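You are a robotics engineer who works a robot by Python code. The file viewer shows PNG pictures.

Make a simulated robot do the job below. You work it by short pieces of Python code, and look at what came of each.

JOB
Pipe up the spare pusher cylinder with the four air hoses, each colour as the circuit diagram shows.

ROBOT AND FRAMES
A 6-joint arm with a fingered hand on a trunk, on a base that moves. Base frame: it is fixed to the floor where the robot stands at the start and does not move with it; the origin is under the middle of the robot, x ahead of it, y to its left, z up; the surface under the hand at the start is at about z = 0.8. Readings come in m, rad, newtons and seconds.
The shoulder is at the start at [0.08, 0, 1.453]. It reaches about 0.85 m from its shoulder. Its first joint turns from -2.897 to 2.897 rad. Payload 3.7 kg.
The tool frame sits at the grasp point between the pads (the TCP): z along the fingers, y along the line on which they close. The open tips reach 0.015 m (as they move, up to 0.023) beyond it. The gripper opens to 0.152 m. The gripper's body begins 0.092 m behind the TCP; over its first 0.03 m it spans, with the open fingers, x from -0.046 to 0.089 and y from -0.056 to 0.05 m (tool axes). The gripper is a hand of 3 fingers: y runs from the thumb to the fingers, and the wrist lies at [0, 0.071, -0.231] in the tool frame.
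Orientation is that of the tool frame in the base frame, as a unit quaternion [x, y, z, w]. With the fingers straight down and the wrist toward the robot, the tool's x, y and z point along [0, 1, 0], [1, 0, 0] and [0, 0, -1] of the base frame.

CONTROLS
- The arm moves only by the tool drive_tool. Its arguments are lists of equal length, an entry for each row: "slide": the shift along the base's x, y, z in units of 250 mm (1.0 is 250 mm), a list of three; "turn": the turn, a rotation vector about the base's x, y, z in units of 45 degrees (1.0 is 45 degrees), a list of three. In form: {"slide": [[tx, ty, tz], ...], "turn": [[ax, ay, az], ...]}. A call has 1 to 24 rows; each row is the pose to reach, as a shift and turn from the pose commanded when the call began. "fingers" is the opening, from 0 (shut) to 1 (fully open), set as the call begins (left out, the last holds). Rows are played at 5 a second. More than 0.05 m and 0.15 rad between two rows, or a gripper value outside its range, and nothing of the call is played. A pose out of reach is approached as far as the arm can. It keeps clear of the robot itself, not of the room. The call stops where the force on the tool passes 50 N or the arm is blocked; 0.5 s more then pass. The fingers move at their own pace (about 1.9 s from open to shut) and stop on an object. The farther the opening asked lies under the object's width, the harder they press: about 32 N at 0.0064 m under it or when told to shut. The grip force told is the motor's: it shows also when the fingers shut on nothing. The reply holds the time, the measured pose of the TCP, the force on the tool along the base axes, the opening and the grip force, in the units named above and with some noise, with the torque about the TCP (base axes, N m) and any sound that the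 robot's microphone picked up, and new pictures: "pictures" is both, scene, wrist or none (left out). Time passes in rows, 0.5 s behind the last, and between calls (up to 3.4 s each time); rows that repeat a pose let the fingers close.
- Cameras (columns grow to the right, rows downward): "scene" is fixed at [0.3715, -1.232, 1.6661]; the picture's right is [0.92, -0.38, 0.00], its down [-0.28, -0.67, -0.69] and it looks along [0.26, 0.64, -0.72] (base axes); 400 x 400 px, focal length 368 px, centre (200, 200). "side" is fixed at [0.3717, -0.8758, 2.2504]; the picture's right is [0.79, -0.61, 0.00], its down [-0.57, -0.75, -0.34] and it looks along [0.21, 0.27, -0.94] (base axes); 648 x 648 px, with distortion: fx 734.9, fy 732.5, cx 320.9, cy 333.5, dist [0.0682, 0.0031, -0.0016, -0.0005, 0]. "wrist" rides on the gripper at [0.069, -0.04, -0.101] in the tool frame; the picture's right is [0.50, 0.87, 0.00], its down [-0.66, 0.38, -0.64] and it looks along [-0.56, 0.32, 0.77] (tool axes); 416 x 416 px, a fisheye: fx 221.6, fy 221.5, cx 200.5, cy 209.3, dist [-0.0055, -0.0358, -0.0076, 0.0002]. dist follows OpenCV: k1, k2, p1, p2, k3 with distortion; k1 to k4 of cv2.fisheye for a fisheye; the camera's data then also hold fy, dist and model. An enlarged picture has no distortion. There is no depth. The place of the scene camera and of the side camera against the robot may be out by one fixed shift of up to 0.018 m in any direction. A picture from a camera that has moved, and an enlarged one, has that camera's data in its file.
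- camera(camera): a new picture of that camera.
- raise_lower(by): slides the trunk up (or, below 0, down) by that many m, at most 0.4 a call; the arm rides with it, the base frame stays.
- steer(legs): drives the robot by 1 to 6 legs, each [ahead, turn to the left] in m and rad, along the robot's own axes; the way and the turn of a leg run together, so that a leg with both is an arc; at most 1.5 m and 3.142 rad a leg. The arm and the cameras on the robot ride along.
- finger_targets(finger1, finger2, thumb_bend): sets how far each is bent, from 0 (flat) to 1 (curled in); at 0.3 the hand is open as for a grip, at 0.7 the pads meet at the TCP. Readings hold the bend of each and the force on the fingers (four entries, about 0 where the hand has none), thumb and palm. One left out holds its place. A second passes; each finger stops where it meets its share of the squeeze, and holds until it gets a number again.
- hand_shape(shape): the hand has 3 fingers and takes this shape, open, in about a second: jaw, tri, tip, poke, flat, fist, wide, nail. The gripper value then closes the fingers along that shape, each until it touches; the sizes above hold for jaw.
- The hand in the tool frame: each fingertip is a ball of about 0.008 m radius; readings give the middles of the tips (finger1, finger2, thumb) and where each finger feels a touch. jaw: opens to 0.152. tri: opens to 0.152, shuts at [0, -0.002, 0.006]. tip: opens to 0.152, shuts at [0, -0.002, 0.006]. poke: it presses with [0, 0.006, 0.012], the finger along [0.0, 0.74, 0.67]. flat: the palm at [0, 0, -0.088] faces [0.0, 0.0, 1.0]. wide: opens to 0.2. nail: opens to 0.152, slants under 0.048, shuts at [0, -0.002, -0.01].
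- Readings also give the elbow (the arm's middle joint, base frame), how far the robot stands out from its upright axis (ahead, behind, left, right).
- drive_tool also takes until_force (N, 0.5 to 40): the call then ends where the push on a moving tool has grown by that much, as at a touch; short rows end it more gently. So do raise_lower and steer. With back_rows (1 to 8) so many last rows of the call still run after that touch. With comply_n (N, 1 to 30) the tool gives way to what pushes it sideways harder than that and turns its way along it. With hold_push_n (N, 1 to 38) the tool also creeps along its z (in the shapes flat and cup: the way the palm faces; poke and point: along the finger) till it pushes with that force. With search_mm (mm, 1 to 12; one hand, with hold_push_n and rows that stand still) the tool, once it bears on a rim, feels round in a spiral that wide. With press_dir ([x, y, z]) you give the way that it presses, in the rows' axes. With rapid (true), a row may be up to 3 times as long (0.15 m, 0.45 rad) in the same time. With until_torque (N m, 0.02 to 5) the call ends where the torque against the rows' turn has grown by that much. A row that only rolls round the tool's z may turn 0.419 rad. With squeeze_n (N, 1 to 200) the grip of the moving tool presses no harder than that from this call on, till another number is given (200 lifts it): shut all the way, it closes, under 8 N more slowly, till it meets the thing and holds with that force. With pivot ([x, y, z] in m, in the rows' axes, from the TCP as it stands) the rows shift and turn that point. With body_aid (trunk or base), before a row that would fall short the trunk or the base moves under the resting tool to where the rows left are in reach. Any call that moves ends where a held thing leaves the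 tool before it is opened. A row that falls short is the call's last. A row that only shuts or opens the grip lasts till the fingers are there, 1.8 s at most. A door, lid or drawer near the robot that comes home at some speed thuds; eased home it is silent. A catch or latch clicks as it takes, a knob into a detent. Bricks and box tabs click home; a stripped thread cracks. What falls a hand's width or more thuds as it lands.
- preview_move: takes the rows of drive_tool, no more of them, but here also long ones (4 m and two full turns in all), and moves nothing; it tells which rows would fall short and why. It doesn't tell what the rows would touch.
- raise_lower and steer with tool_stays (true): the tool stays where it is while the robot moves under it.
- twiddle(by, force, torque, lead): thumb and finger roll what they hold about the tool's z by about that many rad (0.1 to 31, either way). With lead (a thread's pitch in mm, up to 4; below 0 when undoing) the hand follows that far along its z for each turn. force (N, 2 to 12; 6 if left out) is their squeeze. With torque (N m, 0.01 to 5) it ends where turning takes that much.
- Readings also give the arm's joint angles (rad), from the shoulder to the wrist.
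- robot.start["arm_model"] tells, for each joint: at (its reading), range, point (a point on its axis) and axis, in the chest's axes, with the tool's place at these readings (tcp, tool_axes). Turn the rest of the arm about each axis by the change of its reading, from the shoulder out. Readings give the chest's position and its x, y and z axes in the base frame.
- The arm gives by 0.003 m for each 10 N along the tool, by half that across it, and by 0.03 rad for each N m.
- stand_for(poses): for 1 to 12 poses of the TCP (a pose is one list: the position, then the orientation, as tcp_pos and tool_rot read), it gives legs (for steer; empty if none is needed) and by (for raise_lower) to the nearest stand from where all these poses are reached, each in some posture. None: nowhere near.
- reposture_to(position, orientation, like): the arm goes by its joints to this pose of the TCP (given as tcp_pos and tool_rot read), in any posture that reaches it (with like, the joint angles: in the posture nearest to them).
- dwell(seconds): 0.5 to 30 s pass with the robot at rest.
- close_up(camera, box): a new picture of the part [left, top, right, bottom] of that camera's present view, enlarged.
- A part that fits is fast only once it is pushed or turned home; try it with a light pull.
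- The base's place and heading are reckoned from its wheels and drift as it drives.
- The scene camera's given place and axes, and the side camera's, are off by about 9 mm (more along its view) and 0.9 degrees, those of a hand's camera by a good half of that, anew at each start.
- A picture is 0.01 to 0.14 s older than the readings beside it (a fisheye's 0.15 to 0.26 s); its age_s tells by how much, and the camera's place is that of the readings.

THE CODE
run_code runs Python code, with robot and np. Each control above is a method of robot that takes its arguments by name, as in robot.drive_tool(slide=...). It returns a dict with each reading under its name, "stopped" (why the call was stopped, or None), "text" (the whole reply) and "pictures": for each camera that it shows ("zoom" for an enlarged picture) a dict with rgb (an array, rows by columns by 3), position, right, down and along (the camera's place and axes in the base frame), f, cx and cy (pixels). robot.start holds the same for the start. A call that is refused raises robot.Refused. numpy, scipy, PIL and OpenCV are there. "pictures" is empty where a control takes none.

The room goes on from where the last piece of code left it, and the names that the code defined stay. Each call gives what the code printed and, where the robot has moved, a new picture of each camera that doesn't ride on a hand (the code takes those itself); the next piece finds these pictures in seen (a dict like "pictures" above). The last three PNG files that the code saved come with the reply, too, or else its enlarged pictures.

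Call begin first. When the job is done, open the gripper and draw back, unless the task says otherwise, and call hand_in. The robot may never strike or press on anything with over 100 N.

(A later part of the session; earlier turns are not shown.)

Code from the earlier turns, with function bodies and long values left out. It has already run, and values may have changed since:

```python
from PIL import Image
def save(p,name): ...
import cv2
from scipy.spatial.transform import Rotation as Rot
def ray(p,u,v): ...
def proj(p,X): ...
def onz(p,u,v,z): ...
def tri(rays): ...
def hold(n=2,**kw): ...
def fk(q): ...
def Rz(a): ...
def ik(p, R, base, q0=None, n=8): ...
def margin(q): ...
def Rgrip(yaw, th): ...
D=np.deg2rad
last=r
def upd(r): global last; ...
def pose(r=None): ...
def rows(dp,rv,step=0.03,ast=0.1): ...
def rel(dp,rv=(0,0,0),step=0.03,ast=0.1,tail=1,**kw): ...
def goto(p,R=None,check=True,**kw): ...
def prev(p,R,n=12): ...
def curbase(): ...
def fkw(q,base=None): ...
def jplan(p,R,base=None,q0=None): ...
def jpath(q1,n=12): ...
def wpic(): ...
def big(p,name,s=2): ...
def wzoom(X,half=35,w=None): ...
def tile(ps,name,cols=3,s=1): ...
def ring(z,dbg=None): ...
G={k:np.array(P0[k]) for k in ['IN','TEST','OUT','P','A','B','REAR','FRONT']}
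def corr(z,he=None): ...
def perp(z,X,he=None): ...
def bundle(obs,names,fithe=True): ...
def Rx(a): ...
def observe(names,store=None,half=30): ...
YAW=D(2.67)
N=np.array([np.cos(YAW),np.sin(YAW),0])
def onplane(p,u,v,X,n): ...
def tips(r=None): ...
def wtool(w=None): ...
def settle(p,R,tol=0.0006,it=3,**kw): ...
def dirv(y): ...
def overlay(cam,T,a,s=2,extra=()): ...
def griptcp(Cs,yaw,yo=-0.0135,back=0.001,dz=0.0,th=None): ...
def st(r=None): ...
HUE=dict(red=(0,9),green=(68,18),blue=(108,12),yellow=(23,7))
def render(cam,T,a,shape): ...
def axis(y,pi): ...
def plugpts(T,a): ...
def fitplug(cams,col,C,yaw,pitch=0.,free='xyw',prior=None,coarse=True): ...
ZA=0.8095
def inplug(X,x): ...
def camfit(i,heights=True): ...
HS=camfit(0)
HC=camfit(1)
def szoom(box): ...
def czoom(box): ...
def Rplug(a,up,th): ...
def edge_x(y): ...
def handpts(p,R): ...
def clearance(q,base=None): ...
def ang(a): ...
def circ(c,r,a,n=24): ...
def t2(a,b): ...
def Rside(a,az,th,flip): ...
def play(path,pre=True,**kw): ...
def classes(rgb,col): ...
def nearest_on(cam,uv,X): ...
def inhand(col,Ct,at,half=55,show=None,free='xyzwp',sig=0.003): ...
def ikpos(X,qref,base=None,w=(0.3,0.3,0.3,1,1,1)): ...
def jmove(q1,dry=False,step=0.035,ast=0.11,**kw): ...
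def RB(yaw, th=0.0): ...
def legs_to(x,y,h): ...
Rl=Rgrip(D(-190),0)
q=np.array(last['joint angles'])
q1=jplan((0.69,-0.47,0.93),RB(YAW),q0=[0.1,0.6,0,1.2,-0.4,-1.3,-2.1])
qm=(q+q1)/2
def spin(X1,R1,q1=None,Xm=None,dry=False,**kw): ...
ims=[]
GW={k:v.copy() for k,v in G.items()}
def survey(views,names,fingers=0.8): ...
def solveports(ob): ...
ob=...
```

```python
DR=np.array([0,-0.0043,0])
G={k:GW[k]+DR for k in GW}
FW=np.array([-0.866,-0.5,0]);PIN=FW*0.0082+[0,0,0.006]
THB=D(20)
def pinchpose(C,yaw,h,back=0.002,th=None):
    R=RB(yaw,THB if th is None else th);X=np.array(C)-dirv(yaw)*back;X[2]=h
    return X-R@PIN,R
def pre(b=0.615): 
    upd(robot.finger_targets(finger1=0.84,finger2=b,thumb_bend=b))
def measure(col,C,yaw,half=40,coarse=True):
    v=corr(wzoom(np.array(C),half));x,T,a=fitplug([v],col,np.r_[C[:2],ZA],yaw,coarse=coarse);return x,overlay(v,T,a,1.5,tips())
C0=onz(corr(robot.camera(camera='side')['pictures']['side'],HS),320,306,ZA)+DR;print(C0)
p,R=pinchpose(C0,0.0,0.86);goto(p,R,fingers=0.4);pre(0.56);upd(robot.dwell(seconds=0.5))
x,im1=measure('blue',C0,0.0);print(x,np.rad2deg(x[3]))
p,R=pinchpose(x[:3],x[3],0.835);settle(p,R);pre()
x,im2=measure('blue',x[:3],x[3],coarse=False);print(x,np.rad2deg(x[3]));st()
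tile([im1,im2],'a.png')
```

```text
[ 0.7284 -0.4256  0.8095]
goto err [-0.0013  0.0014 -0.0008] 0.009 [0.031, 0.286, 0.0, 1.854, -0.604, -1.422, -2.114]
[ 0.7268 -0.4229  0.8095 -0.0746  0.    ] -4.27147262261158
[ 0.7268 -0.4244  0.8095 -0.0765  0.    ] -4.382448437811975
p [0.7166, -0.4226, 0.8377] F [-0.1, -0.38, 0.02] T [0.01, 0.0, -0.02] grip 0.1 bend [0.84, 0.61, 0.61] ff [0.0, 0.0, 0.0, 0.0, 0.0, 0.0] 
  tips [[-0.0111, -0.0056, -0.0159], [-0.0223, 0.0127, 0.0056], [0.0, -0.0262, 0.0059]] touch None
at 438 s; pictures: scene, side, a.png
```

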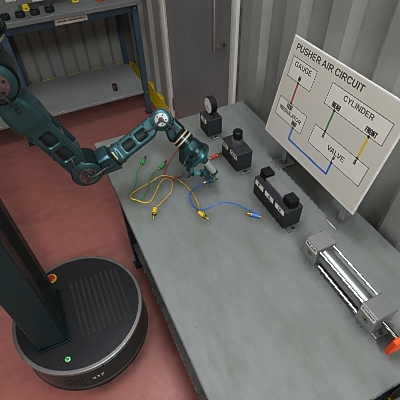

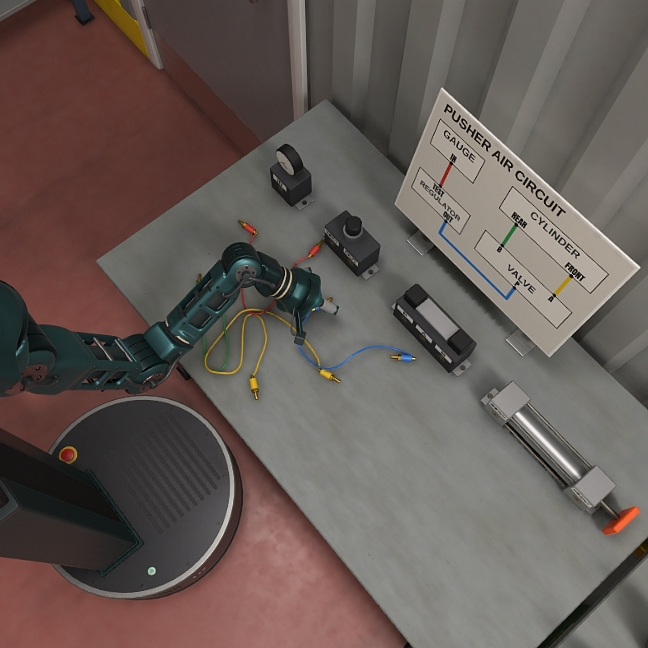

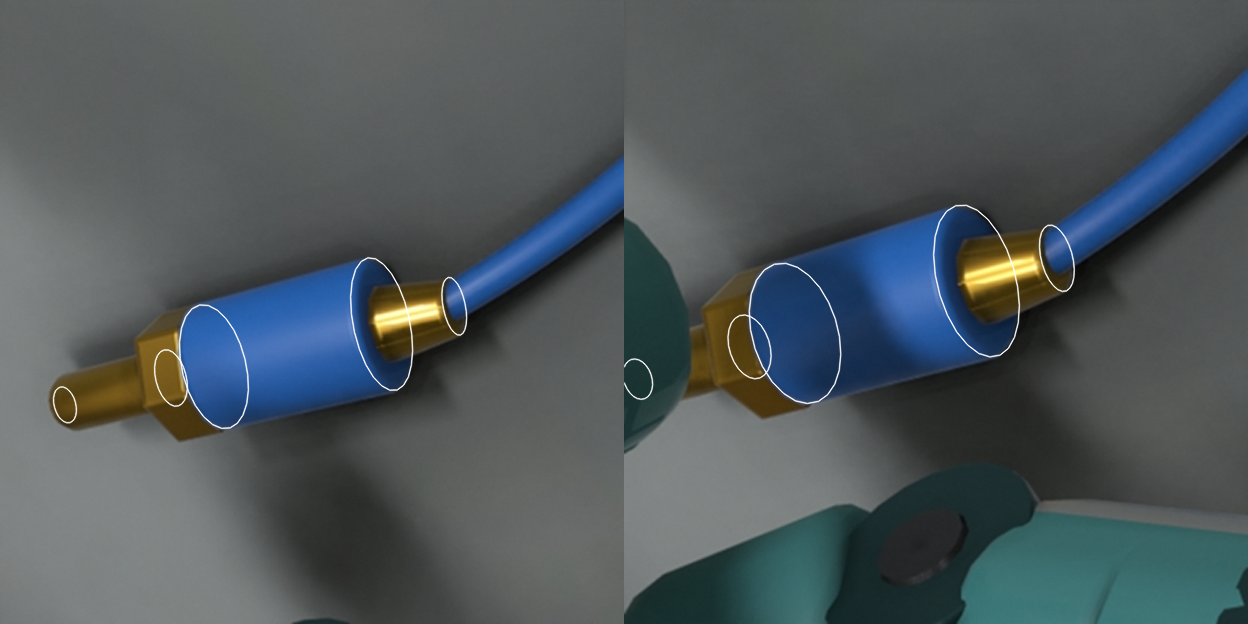

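```python
def closepinch(F=6.0,b0=0.645,db=0.01,bmax=0.70,verbose=True):
    b=b0
    while b<=bmax+1e-9:
        r=upd(robot.finger_targets(finger2=b,thumb_bend=b));ff=r['finger forces']
        if verbose: print(round(b,3),ff,r['fingertips'][1:],r.get('touch'),r.get('mean force'))
        if min(ff[1],ff[4])>=F: break
        b+=db
    return b
p,R=pinchpose(x[:3],x[3],0.8135);settle(p,R,step=0.006);st();print(inplug(tips(),x))
xs,im1=measure('blue',x[:3],x[3],coarse=False);print(xs)
p,R=pinchpose(xs[:3],x[3],0.8112);settle(p,R,step=0.003,tol=0.0005);st();print(inplug(tips(),xs))
b=closepinch(6.0);print(inplug(tips(),xs))
v=corr(wzoom(xs[:3],50));tile([im1,overlay(v,xs[:3]+dirv(xs[3])*0.0332,dirv(xs[3]),1.5,tips())],'a.png')
```

```text
p [0.7142, -0.4204, 0.8182] F [0.08, -0.19, 0.21] T [-0.01, -0.02, 0.01] grip 0.1 bend [0.84, 0.61, 0.61] ff [0.0, 0.1, 0.1, 0.0, 0.0, 0.0] 
  tips [[-0.0111, -0.0056, -0.0159], [-0.0223, 0.0127, 0.0056], [0.0, -0.0262, 0.0059]] touch None
[[ -6.6527   3.6796  27.8811]
 [  1.1933  25.2185   7.9539]
 [  1.4178 -19.6183   7.5125]]
[ 0.7257 -0.4256  0.8095 -0.0899  0.    ]
p [0.7152, -0.4237, 0.8138] F [0.2, 0.11, 0.04] T [0.02, 0.02, 0.01] grip 0.0 bend [0.84, 0.61, 0.61] ff [0.0, 0.0, 0.0, 0.0, 0.0, 0.0] 
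  tips [[-0.0111, -0.0056, -0.0159], [-0.0223, 0.0127, 0.0056], [0.0, -0.0262, 0.0059]] touch None
[[ -4.3914   1.6747  23.4866]
 [  3.2465  23.2292   3.4955]
 [  3.9567 -21.6039   3.2079]]
0.645 [0.1, 0.1, 0.0, 0.1, 0.0, 0.0] [[-0.0175, 0.0103, 0.0065], [0.0002, -0.0208, 0.006]] None [0.19, 0.03, 0.02]
0.655 [0.1, 0.0, 0.1, 0.1, 0.0, 0.1] [[-0.0154, 0.0085, 0.0055], [0.0005, -0.0187, 0.0059]] None [-0.53, -0.13, -0.06]
0.665 [0.1, 3.4, 0.1, 0.1, 2.3, 0.1] [[-0.0142, 0.0078, 0.0073], [0.0001, -0.0137, 0.0048]] [None, [-0.0104, 0.0057, 0.0099], [-0.0026, -0.0088, 0.0072]] [0.0, -0.25, 0.49]
0.675 [0.1, 6.7, 0.0, 0.0, 6.3, 0.0] [[-0.0117, 0.0073, 0.0046], [-0.0001, -0.0147, 0.0048]] [None, [-0.0087, 0.0014, 0.0063], [-0.0021, -0.0109, 0.0056]] [0.04, -0.11, 1.35]
[[ -4.4004   1.7743  23.2866]
 [ -3.087   13.2857   2.008 ]
 [ -1.8569 -11.5553   2.117 ]]
at 449 s; pictures: scene, side, a.png
```

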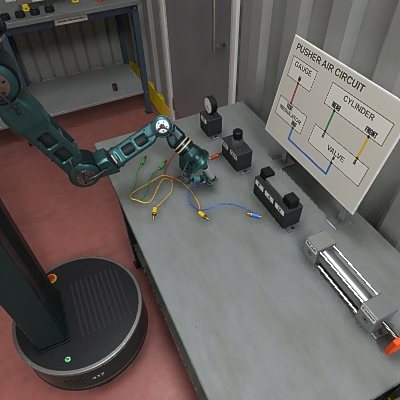

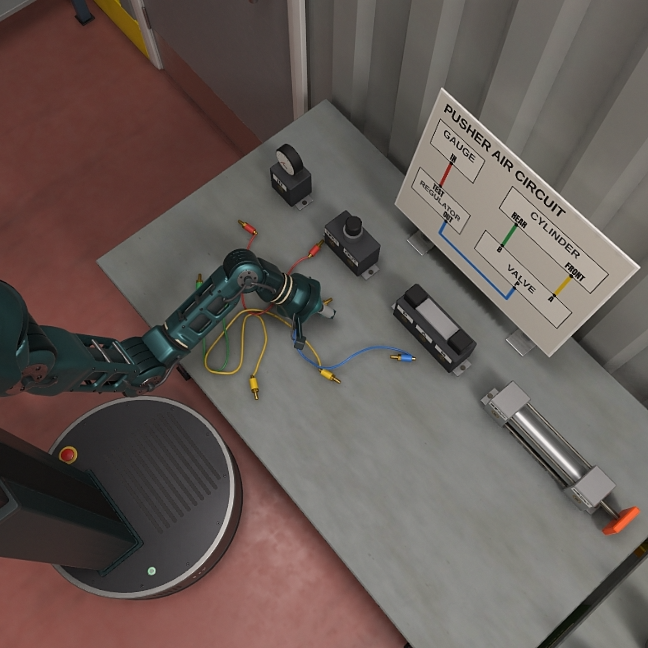

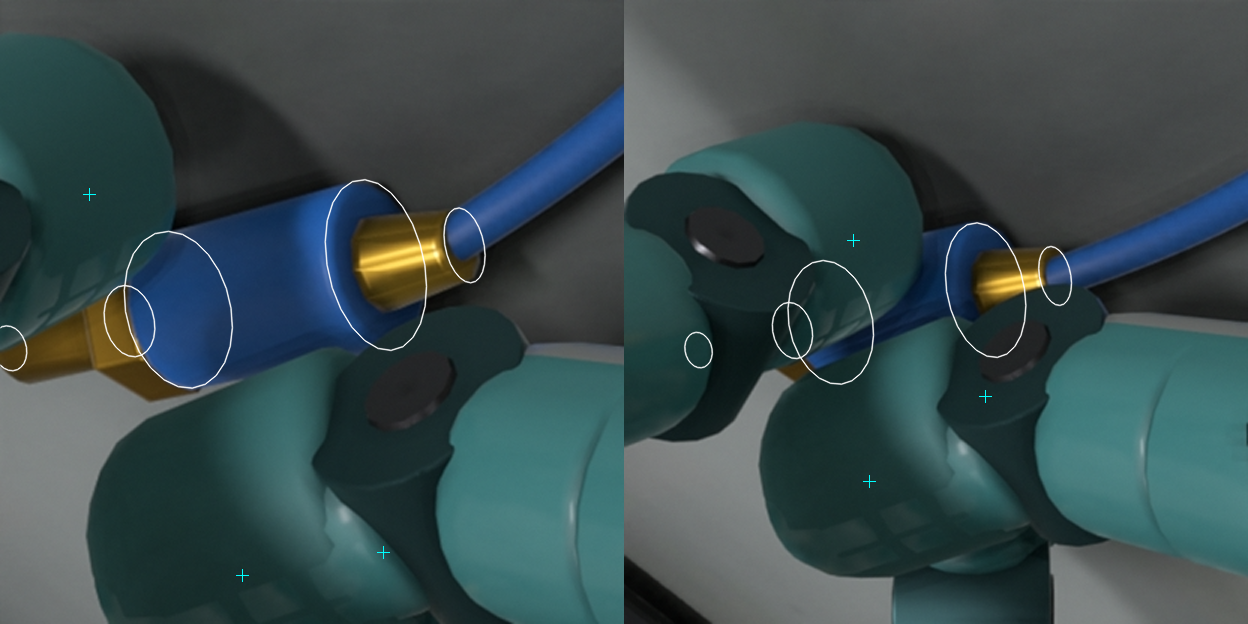

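```python
p,R=pose();Ct=R.T@(xs[:3]-p);at=R.T@dirv(xs[3]);print(Ct,at)
rel((0,0,0.033),step=0.006);upd(robot.dwell(seconds=1));st()
def zoomat(cam,X,half):
    base=corr(robot.start['pictures'][cam],HS if cam=='side' else HC);u,v=proj(base,X-DR)[0]
    z=(szoom if cam=='side' else czoom)([round(u)-half,round(v)-half,round(u)+half,round(v)+half]);z['position']=z['position']+DR;return z
def look3(name='a.png',extra=()):
    p,R=pose();C=p+R@Ct;a=R@at;T=C+a*0.0332
    vs=[corr(wzoom(C+a*0.004,50)),zoomat('side',C+a*0.015,22),zoomat('scene',C+a*0.015,16)]
    tile([overlay(vs[0],T,a,1.5,extra),overlay(vs[1],T,a,0.96,extra),overlay(vs[2],T,a,1.56,extra)],name);return vs
vs=look3()
```

```text
[-0.0068 -0.0053  0.0075] [-0.8085 -0.4791  0.3419]
STOPPED: stopped in row 5: the held thing left the tool; the commanded pose is now the measured one
p [0.7135, -0.4241, 0.8306] F [-0.22, -0.19, 0.0] T [-0.01, 0.01, 0.01] grip 0.0 bend [0.84, 0.67, 0.67] ff [0.0, 0.1, 0.0, 0.0, 0.1, 0.0] 
  tips [[-0.0111, -0.0056, -0.0159], [-0.0115, 0.0076, 0.0061], [-0.0008, -0.0146, 0.0068]] touch None
at 451 s; pictures: scene, side, a.png
```

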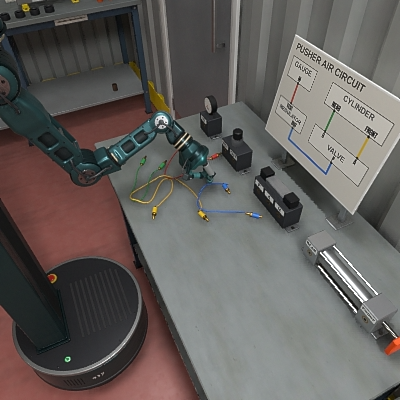

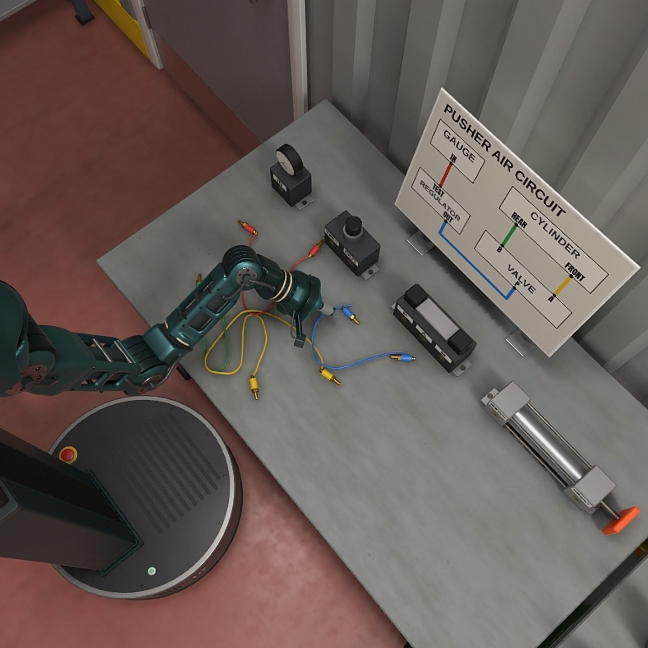

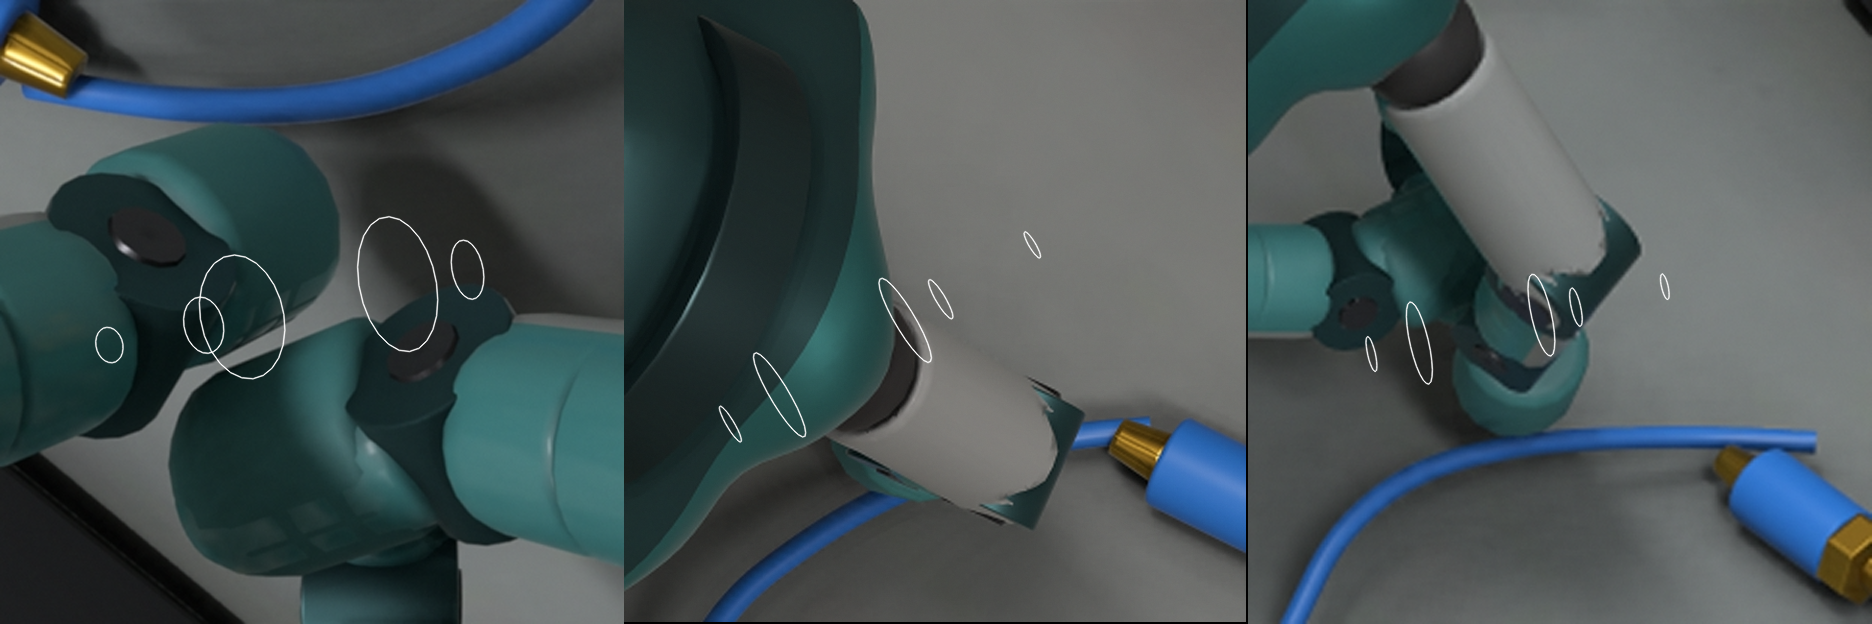

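```python
rel((-0.03,0,0.06),step=0.015);pre(0.58);upd(robot.dwell(seconds=1))
side=corr(robot.camera(camera='side')['pictures']['side'],HS)
def findplugs(col,img=None):
    img=img or corr(robot.camera(camera='side')['pictures']['side'],HS)
    hsv=cv2.cvtColor(img['rgb'],cv2.COLOR_RGB2HSV).astype(float);dh=np.abs((hsv[...,0]-(25 if col=='yellow' else HUE[col][0])+90)%180-90)
    m=((dh<(5 if col=='yellow' else HUE[col][1]))&(hsv[...,1]>135)&(hsv[...,2]>90)).astype(np.uint8)
    m=cv2.morphologyEx(m,cv2.MORPH_OPEN,cv2.getStructuringElement(cv2.MORPH_ELLIPSE,(5,5)))
    n,lab,stt,cen=cv2.connectedComponentsWithStats(m);out=[]
    for i in range(1,n):
        X=onz(img,cen[i][0]+0.5,cen[i][1]+0.5,ZA)
        if 20<stt[i,4]<160 and edge_x(X[1])<X[0]<0.85: out.append(X+DR)
    return out
ims=[]
for col in ['blue','yellow','red','green']:
    for X in findplugs(col,side): print(col,X);ims.append(zoomat('side',X,18))
tile(ims,'a.png',4,0.6)
```

```text
blue [ 0.7485 -0.5241  0.8095]
blue [ 0.7989 -0.618   0.8095]
yellow [ 0.6508 -0.5546  0.8095]
yellow [ 0.5201 -0.4776  0.8095]
red [ 0.7184 -0.1892  0.8095]
red [ 0.7978 -0.3169  0.8095]
at 458 s; pictures: scene, side, a.png
```

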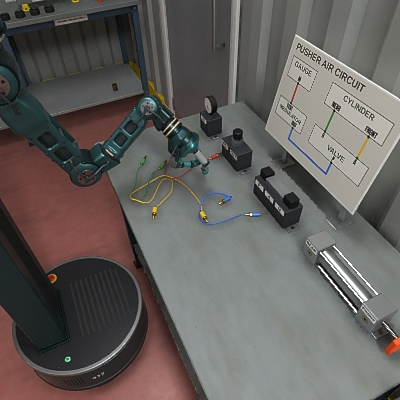

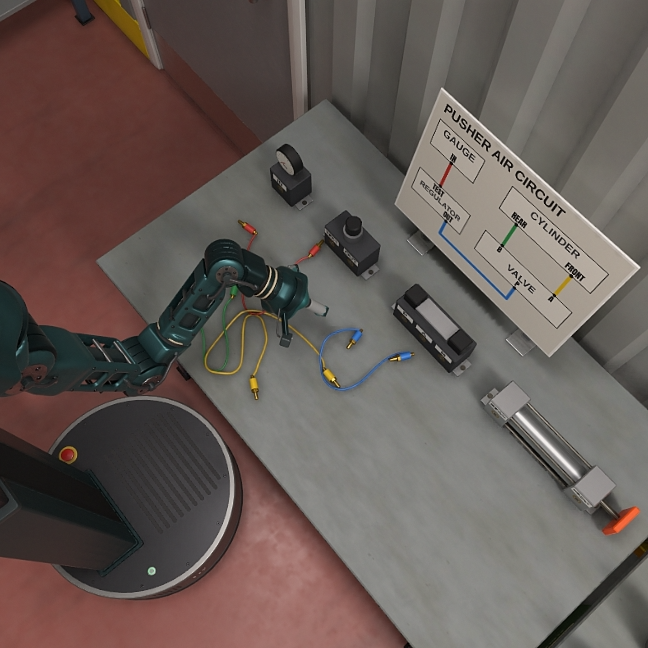

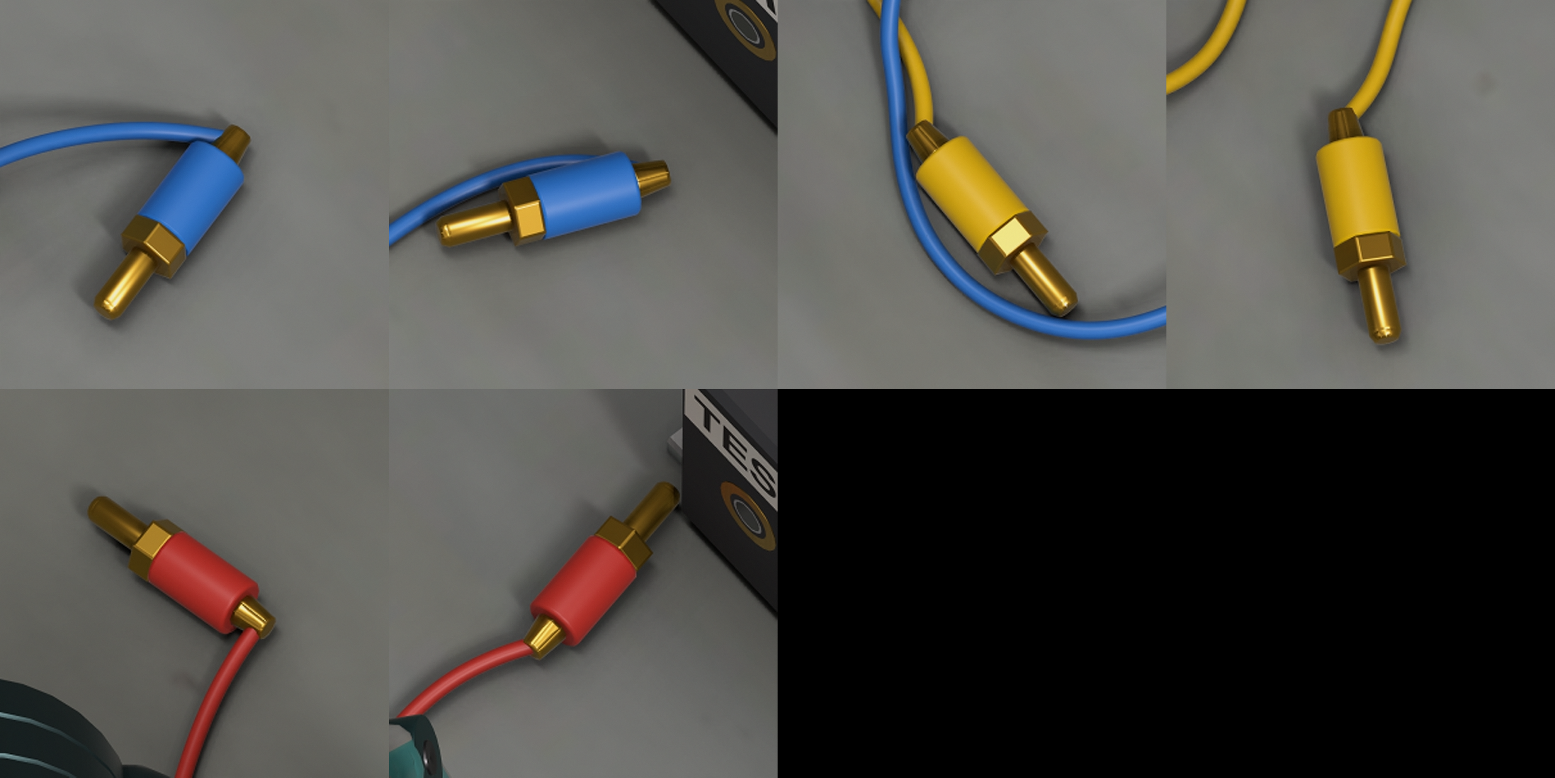

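```python
def settle(p,R,tol=0.0006,it=4,**kw):
    goto(p,R,check=False,tail=2,**kw)
    for i in range(it+1):
        if last['stopped']: break
        upd(robot.dwell(seconds=0.5))
        p1,R1=pose();e=np.array(p)-p1;rv=Rot.from_matrix(R@R1.T).as_rotvec()
        if DBG: print('  settle',e*1000,np.round(rv,3))
        if (np.linalg.norm(e)<tol and np.linalg.norm(rv)<0.012) or i==it: break
        rel(e*0.8,rv*0.6*(np.linalg.norm(rv)>0.008),tail=1)
    return last
DBG=True
C0=np.array([0.7978,-0.3169,ZA]);y0=D(12)
p,R=pinchpose(C0-dirv(y0)*0.015,y0,0.86);goto(p,R);upd(robot.dwell(seconds=0.5))
x,im1=measure('red',C0,y0);print(x,np.rad2deg(x[3]),'tip to face',(G['TEST']-(x[:3]+dirv(x[3])*0.0332))@N)
p,R=pinchpose(x[:3],x[3],0.835,back=-0.004);settle(p,R);pre()
x,im2=measure('red',x[:3],x[3],coarse=False);print(x,np.rad2deg(x[3]));st()
tile([im1,im2],'a.png')
```

```text
[ 0.7962 -0.3164  0.8095  0.2449  0.    ] 14.030887851260127 tip to face -0.003156515284162584
  settle [-0.3659  0.4855 -0.2663] [-0.002  0.006 -0.002]
  settle [-0.3659  0.4855 -0.0663] [-0.002  0.006 -0.002]
  settle [-0.5659  0.1855 -0.8663] [-0.002  0.006 -0.002]
  settle [-0.5659  0.1855 -0.7663] [-0.002  0.006 -0.002]
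  settle [ 0.6341 -0.1145  1.5337] [-0.002  0.006 -0.002]
[ 0.7953 -0.3166  0.8095  0.247   0.    ] 14.151069233532409
p [0.79, -0.3177, 0.8363] F [0.26, -0.22, -0.17] T [0.06, -0.02, -0.03] grip 0.0 bend [0.84, 0.61, 0.61] ff [0.0, 0.0, 0.1, 0.1, 0.0, 0.1] 
  tips [[-0.0111, -0.0056, -0.0159], [-0.0221, 0.013, 0.0063], [0.0004, -0.0259, 0.0057]] touch None
at 467 s; pictures: scene, side, a.png
```

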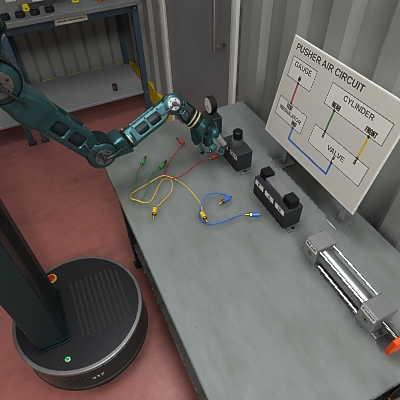

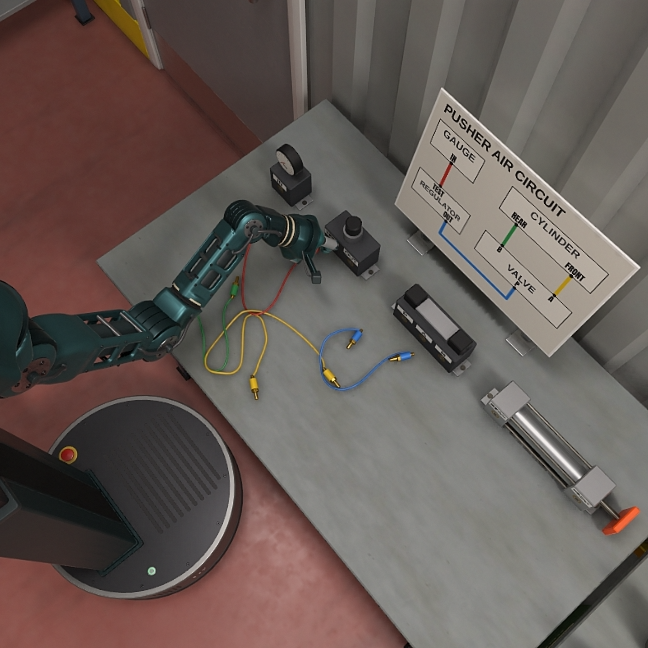

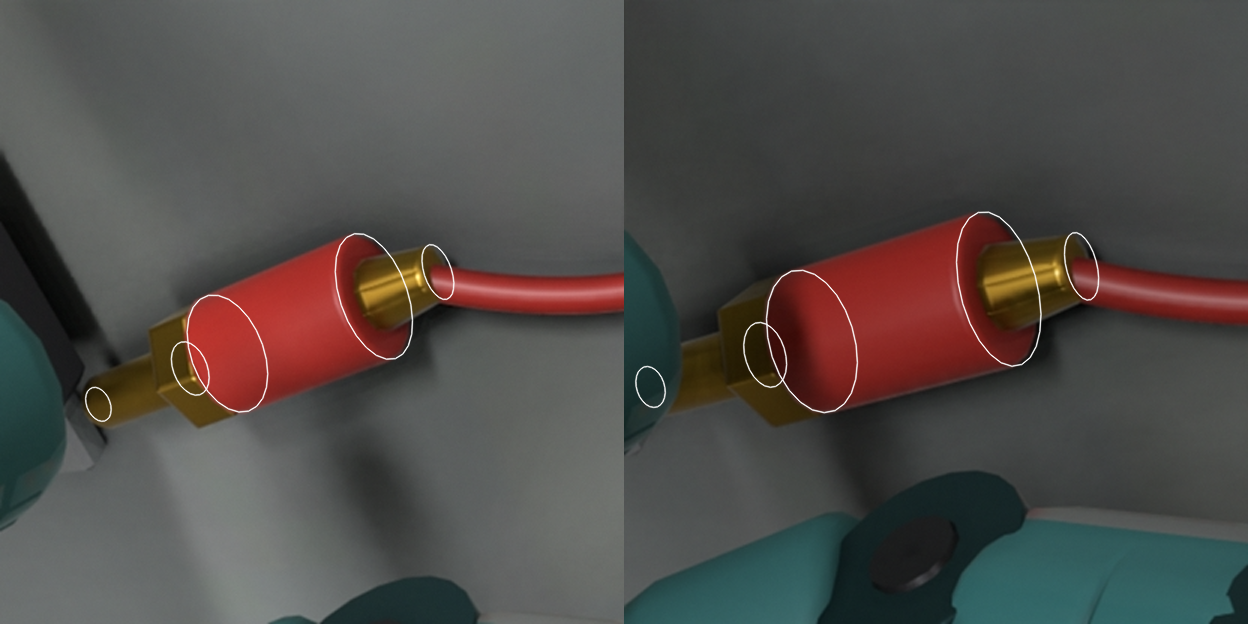

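```python
p,R=pinchpose(x[:3],x[3],0.8105,back=-0.004);settle(p,R,step=0.005,tol=0.0008);st();print(inplug(tips(),x))
b=closepinch(2.5,b0=0.65,db=0.005);print(inplug(tips(),x))
p,R=pose();Ct=R.T@(x[:3]-p);at=R.T@dirv(x[3])
def wlook():
    p,R=pose();C=p+R@Ct;a=R@at;return overlay(corr(wzoom(C,45)),C+a*0.0332,a,1.2,tips()[1:])
ims=[wlook()]
for i in range(3):
    r=rel(-dirv(x[3])*0.001+[0,0,0.003],step=0.001);st();ims.append(wlook())
    if r['stopped']: break
tile(ims,'a.png',2)
```

```text
settle [-0.3353 -0.9954 -0.7663] [-0.005 -0.004 -0.   ]
  settle [ 1.4647 -0.0954 -0.1663] [-0.004 -0.004 -0.002]
  settle [-0.4353  0.4046  0.3337] [-0.004 -0.004 -0.002]
p [0.7902, -0.3184, 0.813] F [-0.1, 0.19, 0.0] T [0.03, 0.01, -0.01] grip 0.1 bend [0.84, 0.61, 0.61] ff [0.0, 0.1, 0.0, 0.0, 0.1, 0.1] 
  tips [[-0.0111, -0.0056, -0.0159], [-0.0221, 0.013, 0.0063], [0.0004, -0.0259, 0.0057]] touch None
[[  0.8473   0.1156  22.6714]
 [  8.5418  21.8498   1.978 ]
 [  8.407  -23.0913   2.2951]]
0.65 [0.1, 0.1, 0.0, 0.0, 0.1, 0.1] [[-0.0131, 0.0082, 0.0043], [0.0003, -0.0169, 0.0061]] None [0.31, 0.09, 0.36]
0.655 [0.0, 0.0, 0.0, 0.0, 0.1, 0.1] [[-0.015, 0.0084, 0.0053], [0.0003, -0.0169, 0.0061]] None [0.41, -0.27, 0.46]
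0.66 [0.1, 3.7, 0.0, 0.0, 2.3, 0.0] [[-0.0135, 0.0074, 0.006], [-0.0003, -0.0146, 0.0051]] [None, [-0.0102, 0.0061, 0.0099], [-0.0029, -0.009, 0.0071]] [0.07, 0.24, 0.99]
0.665 [0.1, 6.3, 0.1, 0.1, 3.1, 0.0] [[-0.013, 0.009, 0.0065], [0.0002, -0.0143, 0.0039]] [None, [-0.0097, 0.0064, 0.0109], [-0.0022, -0.0091, 0.007]] [0.11, 0.08, 2.14]
[[ -0.0233  -0.5419  22.9718]
 [  2.2421  13.2261   0.0843]
 [  1.5872 -13.571    2.4032]]
p [0.7892, -0.3187, 0.8159] F [-0.4, 0.8, 0.3] T [0.0, -0.01, 0.01] grip 0.6 bend [0.84, 0.65, 0.65] ff [0.0, 1.1, 0.1, 0.0, 0.1, 0.1] 
  tips [[-0.0111, -0.0056, -0.0159], [-0.0146, 0.0085, 0.0071], [0.0007, -0.0117, 0.0023]] touch [None, [-0.0103, 0.003, 0.0095], None]
p [0.7879, -0.319, 0.8195] F [0.1, 0.1, -0.2] T [-0.01, -0.02, -0.01] grip 0.0 bend [0.84, 0.66, 0.66] ff [0.0, 0.0, 0.0, 0.0, 0.1, 0.0] 
  tips [[-0.0111, -0.0056, -0.0159], [-0.0139, 0.0085, 0.0055], [0.0002, -0.0157, 0.006]] touch None
p [0.7882, -0.3182, 0.8229] F [0.7, 0.4, -0.9] T [0.01, 0.01, 0.03] grip 0.0 bend [0.84, 0.66, 0.66] ff [0.1, 0.1, 0.1, 0.1, 0.0, 0.0] 
  tips [[-0.0111, -0.0056, -0.0159], [-0.0139, 0.0085, 0.0055], [-0.0004, -0.0153, 0.0065]] touch None
at 479 s; pictures: scene, side, a.png
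```

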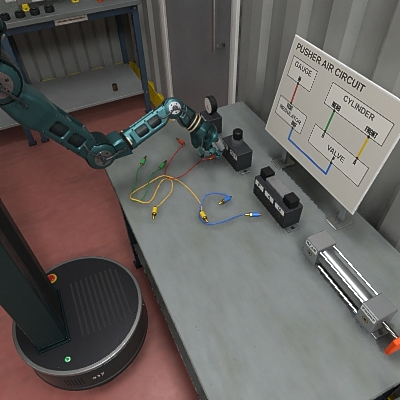

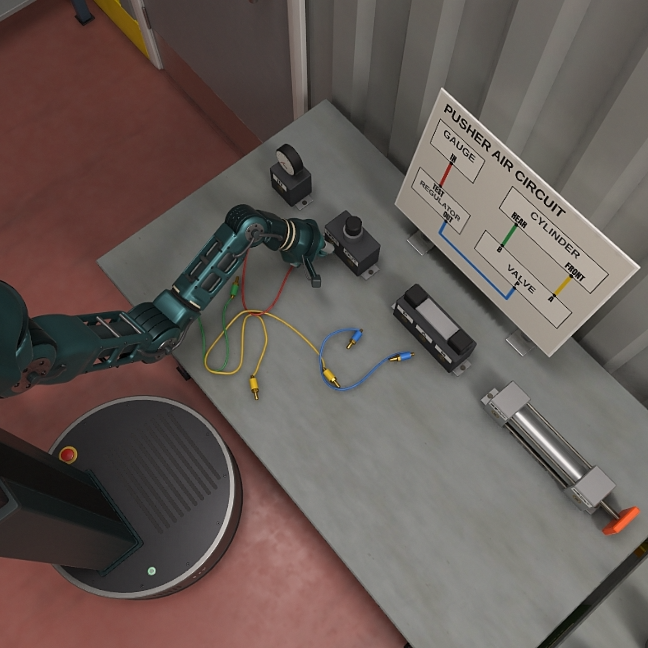

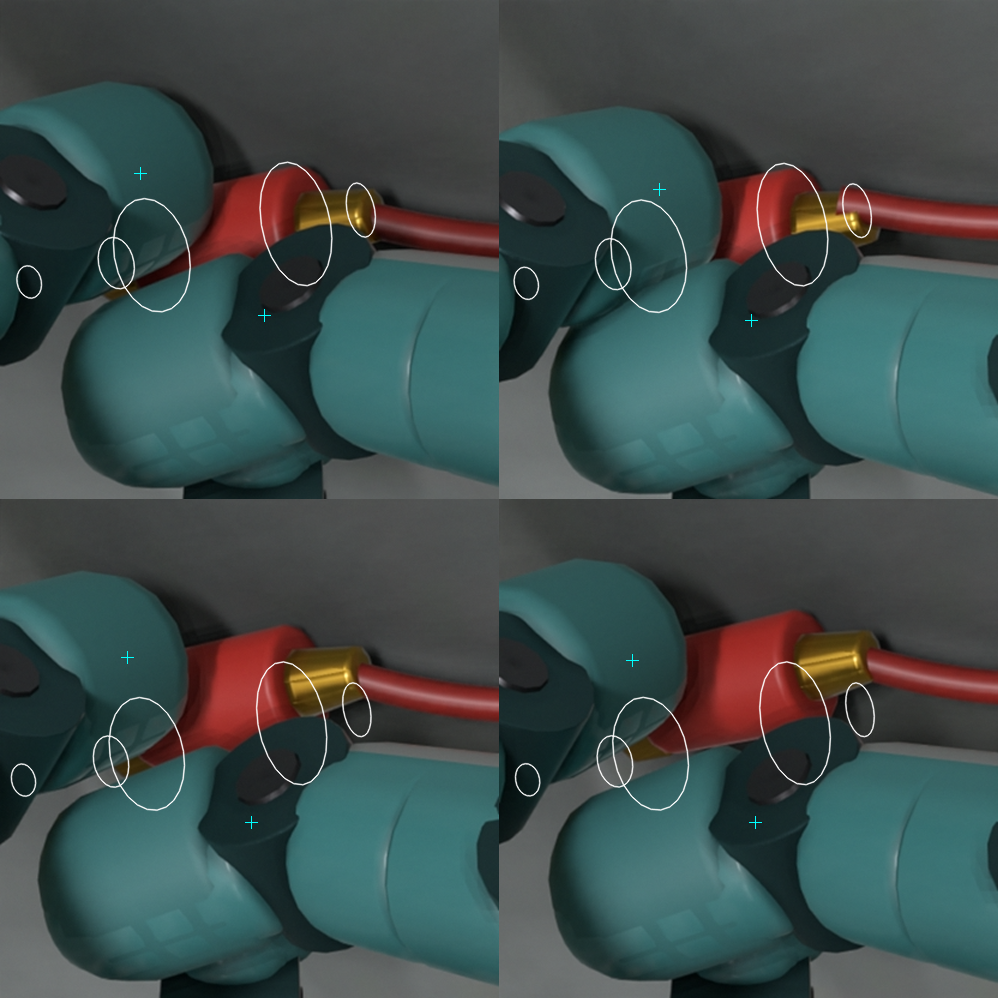

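```python
DBG=False
pre(0.6);rel((-0.03,0,0.03),step=0.01);rel((-0.04,0.02,0.03),step=0.02)
C0=np.array([0.7184,-0.1892,ZA]);y0=D(105)
Rn=Rgrip(y0-D(90),0)
print(jplan(C0+[0,0,0.05],Rn))
goto(C0+[-0.0,-0.01,0.06],Rn,fingers=0.4);robot.hand_shape(shape='nail');upd(hold(6,fingers=0.3));upd(robot.dwell(seconds=0.5));st()
x,im1=measure('red',C0,y0);print(x,np.rad2deg(x[3]))
upd(hold(6,fingers=0.2));st();w=wpic();big(w,'b.png');Image.fromarray(im1).save('a.png')
```

```text
[-0.4428  0.7686  0.      1.0883 -0.7338 -1.9246 -1.5988]
goto err [-0.0018 -0.0012 -0.0015] 0.013 [-0.431, 0.763, 0.0, 1.131, -0.756, -1.946, -1.642]
p [0.7181, -0.2009, 0.868] F [0.05, 0.02, 0.17] T [0.04, 0.0, -0.01] grip 0.0 bend [0.63, 0.63, 0.49] ff [0.0, 0.0, 0.0, 0.0, 0.1, 0.0] 
  tips [[0.0252, 0.0151, -0.0107], [-0.027, 0.015, -0.0107], [0.0, -0.0309, -0.0098]] touch None
[ 0.7192 -0.19    0.8095  1.8145  0.    ] 103.96103472959481
p [0.7181, -0.2009, 0.868] F [-0.01, 0.11, 0.15] T [0.01, 0.0, 0.02] grip 0.0 bend [0.68, 0.68, 0.53] ff [0.0, 0.0, 0.1, 0.0, 0.0, 0.0] 
  tips [[0.0201, 0.012, -0.0103], [-0.02, 0.0111, -0.0099], [-0.0001, -0.0242, -0.0094]] touch None
at 491 s; pictures: scene, side, b.png, a.png
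```

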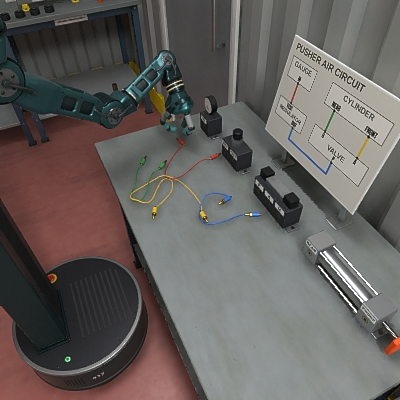

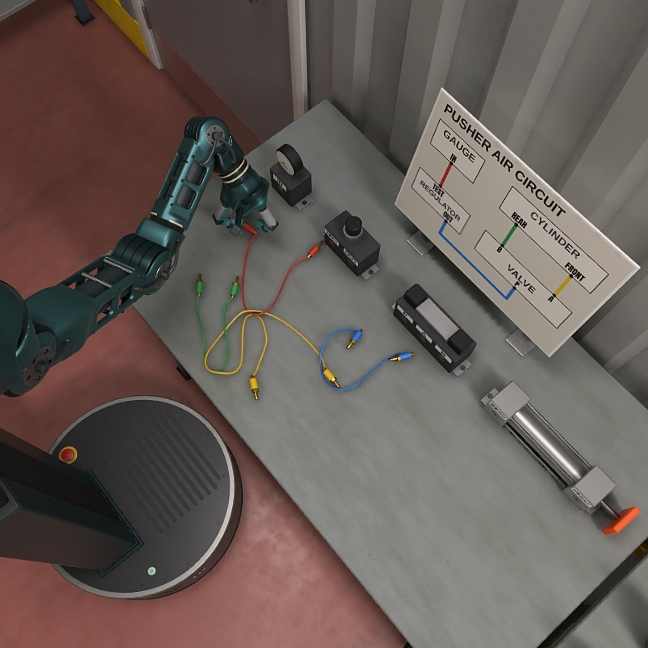

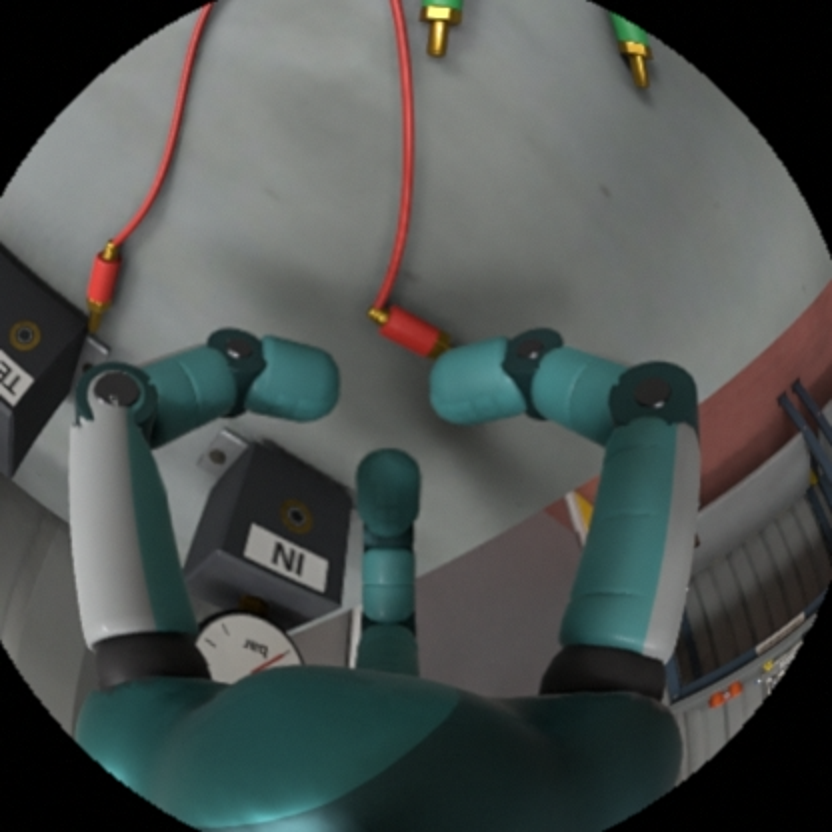

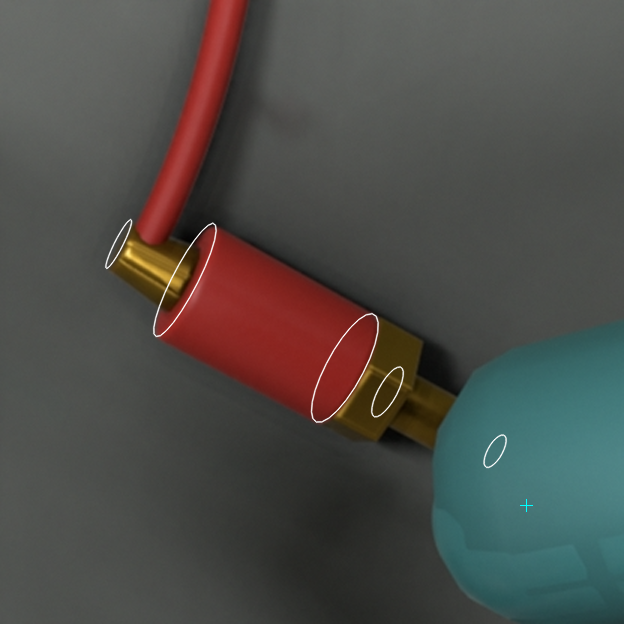

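```python
a=dirv(x[3]);Rn=Rgrip(x[3]-D(90),0)
pt=x[:3]-a*(0.0035+0.0078);pt[2]=0.812
settle(pt,Rn,step=0.008,tol=0.001);st()
xs,im0=measure('red',x[:3],x[3],coarse=False);print(xs)
r=rel((0,0,-0.016),step=0.002,until_force=1.5,tail=0);st()
r=upd(hold(7,fingers=0.08,squeeze_n=5,hold_push_n=3));print(r['text']);print(inplug(tips(),x))
p,R=pose();Ct=R.T@(x[:3]-p);at=R.T@a
ims=[wlook()]
r=rel((0,0,0.008),step=0.004);st();ims.append(wlook())
tile(ims,'a.png',2)
```

```text
p [0.7232, -0.2021, 0.8122] F [0.21, -0.29, 0.12] T [0.02, 0.01, 0.0] grip 0.0 bend [0.68, 0.68, 0.53] ff [0.0, 0.0, 0.0, 0.0, 0.1, 0.0] 
  tips [[0.0201, 0.012, -0.0103], [-0.0207, 0.0121, -0.0098], [-0.0001, -0.0242, -0.0094]] touch None
[ 0.7204 -0.1908  0.8095  1.8147  0.    ]
STOPPED: stopped in row 8: the force on the tool changed by as much as was asked; the commanded pose now lies on the row's line, as far along as the tool got
p [0.7229, -0.2018, 0.7987] F [0.1, -0.7, -0.4] T [-0.04, 0.02, 0.02] grip 0.1 bend [0.68, 0.68, 0.53] ff [0.1, 0.1, 0.0, 0.1, 0.4, 0.0] 
  tips [[0.0201, 0.012, -0.0103], [-0.0207, 0.0121, -0.0098], [-0.0001, -0.0242, -0.0094]] touch [None, None, [0.0003, -0.0244, -0.0027]]
time: 502.7
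tcp_pos: [0.7229, -0.2013, 0.7966]
tool_rot: [-0.124, 0.992, 0.003, 0.0]
ft_force: [-0.3, 0.6, 4.9]
mean force: [-0.04, 0.12, 2.61]
ft_torque: [0.03, 0.0, 0.01]
opening: 0.0158
gripper_force: 4.9
shape: nail
bend: [0.72, 0.72, 0.58]
finger forces: [6.6, 7.0, 0.0, 0.0, 1.3, 0.1]
fingertips: [[0.0146, 0.0087, -0.0109], [-0.0134, 0.0073, -0.0113], [-0.0003, -0.0156, -0.0106]]
touch: [[0.0092, 0.0081, -0.0079], [-0.0094, 0.0069, -0.0081], [0.0, -0.0079, -0.0106]]
joint angles: [-0.417, 0.764, 0.0, 0.86, -0.688, -1.74, -1.449]
elbow: [0.4694, -0.2473, 1.048]
joints allow a turn about the tool's z of: [0.349, -1.396]
trunk travel left (down, up): [-0.631, 0.209]
robot x, y, heading: [0.1535, -0.3682, 0.036]
stands out: [0.634, 0.268, 0.304, 0.304]
chest position: [0.1536, -0.365, 1.271]
chest axes: [[0.9995, 0.0317, 0.0004], [-0.0317, 0.9995, 0.0001], [-0.0004, -0.0001, 1.0]]
[[ -3.3046  13.7564  -1.9593]
 [ -4.5658 -14.25    -1.5468]
 [-27.527   -1.2662  -2.3929]]
p [0.7222, -0.2009, 0.8046] F [-0.5, -0.6, -0.5] T [0.0, -0.01, -0.01] grip 5.0 bend [0.72, 0.72, 0.58] ff [3.8, 4.2, 0.0, 0.0, 1.1, 0.0] 
  tips [[0.0146, 0.0087, -0.0109], [-0.0131, 0.0079, -0.0111], [-0.0003, -0.0156, -0.0106]] touch [[0.0064, 0.0085, -0.0095], [-0.0069, 0.0078, -0.0095], [0.0001, -0.0081, -0.0107]]
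at 504 s; pictures: scene, side, a.png
```

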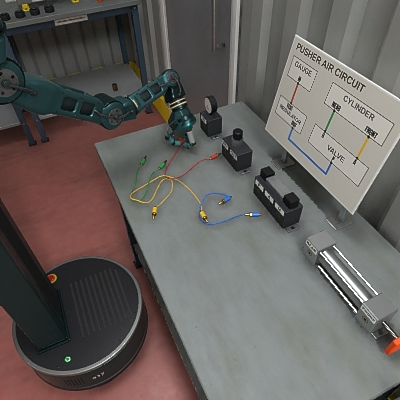

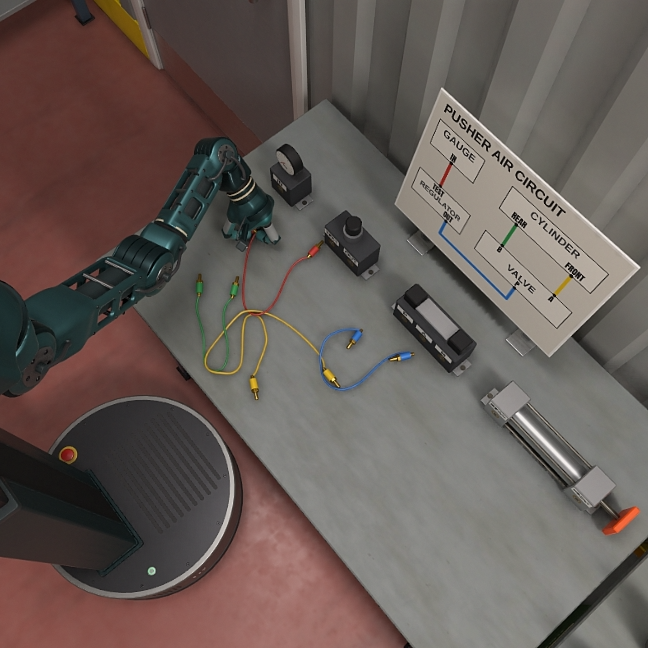

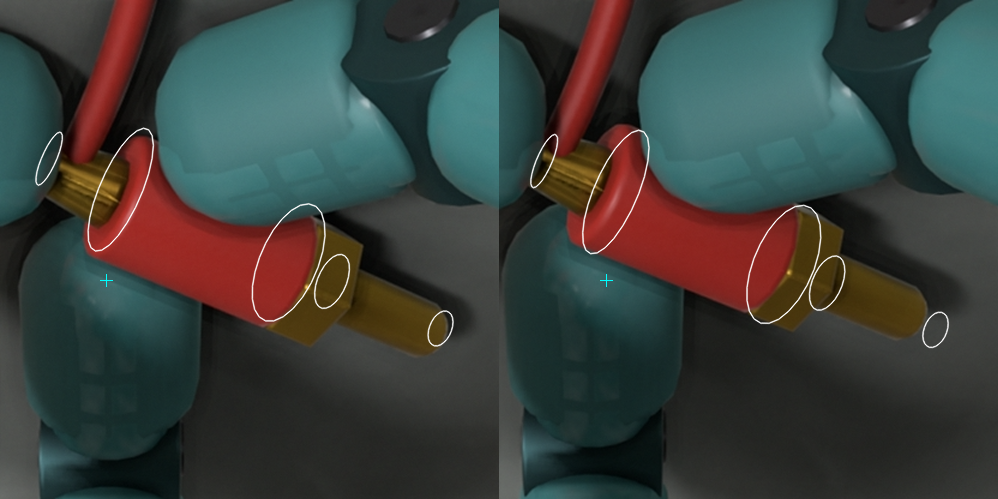

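```python
r=rel((0,0,0.03),step=0.008);upd(robot.dwell(seconds=0.5));st()
Ct0=np.array([0,0.0105,-0.009]);at0=np.array([0,1.,0]);ims=[]
for i in range(2):
    c_,a_,im=inhand('red',Ct0,at0,half=50);print(c_,a_);ims.append(im);upd(robot.dwell(seconds=3));st()
Ct,at=c_,a_
tile(ims,'b.png');vs=look3()
```

```text
p [0.724, -0.2007, 0.8336] F [-0.11, 0.06, -0.31] T [0.05, 0.02, -0.04] grip 4.6 bend [0.72, 0.72, 0.58] ff [3.9, 4.1, 0.1, 0.1, 1.1, 0.1] 
  tips [[0.0146, 0.0087, -0.0109], [-0.0131, 0.0079, -0.0111], [-0.0003, -0.0156, -0.0106]] touch [[0.007, 0.0078, -0.01], [-0.0069, 0.0086, -0.0099], [0.0005, -0.0077, -0.0114]]
[-0.0022  0.0116 -0.0111] [ 0.0023  1.     -0.0013]
p [0.7241, -0.2007, 0.8336] F [-0.27, -0.23, -0.1] T [0.0, -0.05, -0.03] grip 4.4 bend [0.72, 0.72, 0.58] ff [4.0, 4.0, 0.0, 0.0, 1.1, 0.1] 
  tips [[0.0146, 0.0087, -0.0109], [-0.0131, 0.0079, -0.0111], [-0.0003, -0.0156, -0.0106]] touch [[0.0066, 0.0074, -0.0096], [-0.0073, 0.0078, -0.0099], [0.0002, -0.0084, -0.0098]]
[-0.0024  0.0119 -0.0107] [ 0.002   1.     -0.0037]
p [0.7241, -0.2007, 0.8336] F [-0.15, -0.21, -0.34] T [0.02, 0.02, 0.01] grip 5.0 bend [0.72, 0.72, 0.58] ff [4.0, 4.0, 0.1, 0.0, 1.1, 0.0] 
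  tips [[0.0146, 0.0087, -0.0109], [-0.0131, 0.0079, -0.0111], [-0.0003, -0.0156, -0.0106]] touch [[0.0067, 0.0087, -0.0099], [-0.0066, 0.0079, -0.0101], [0.0, -0.0085, -0.0112]]
at 511 s; pictures: scene, side, b.png, a.png
```

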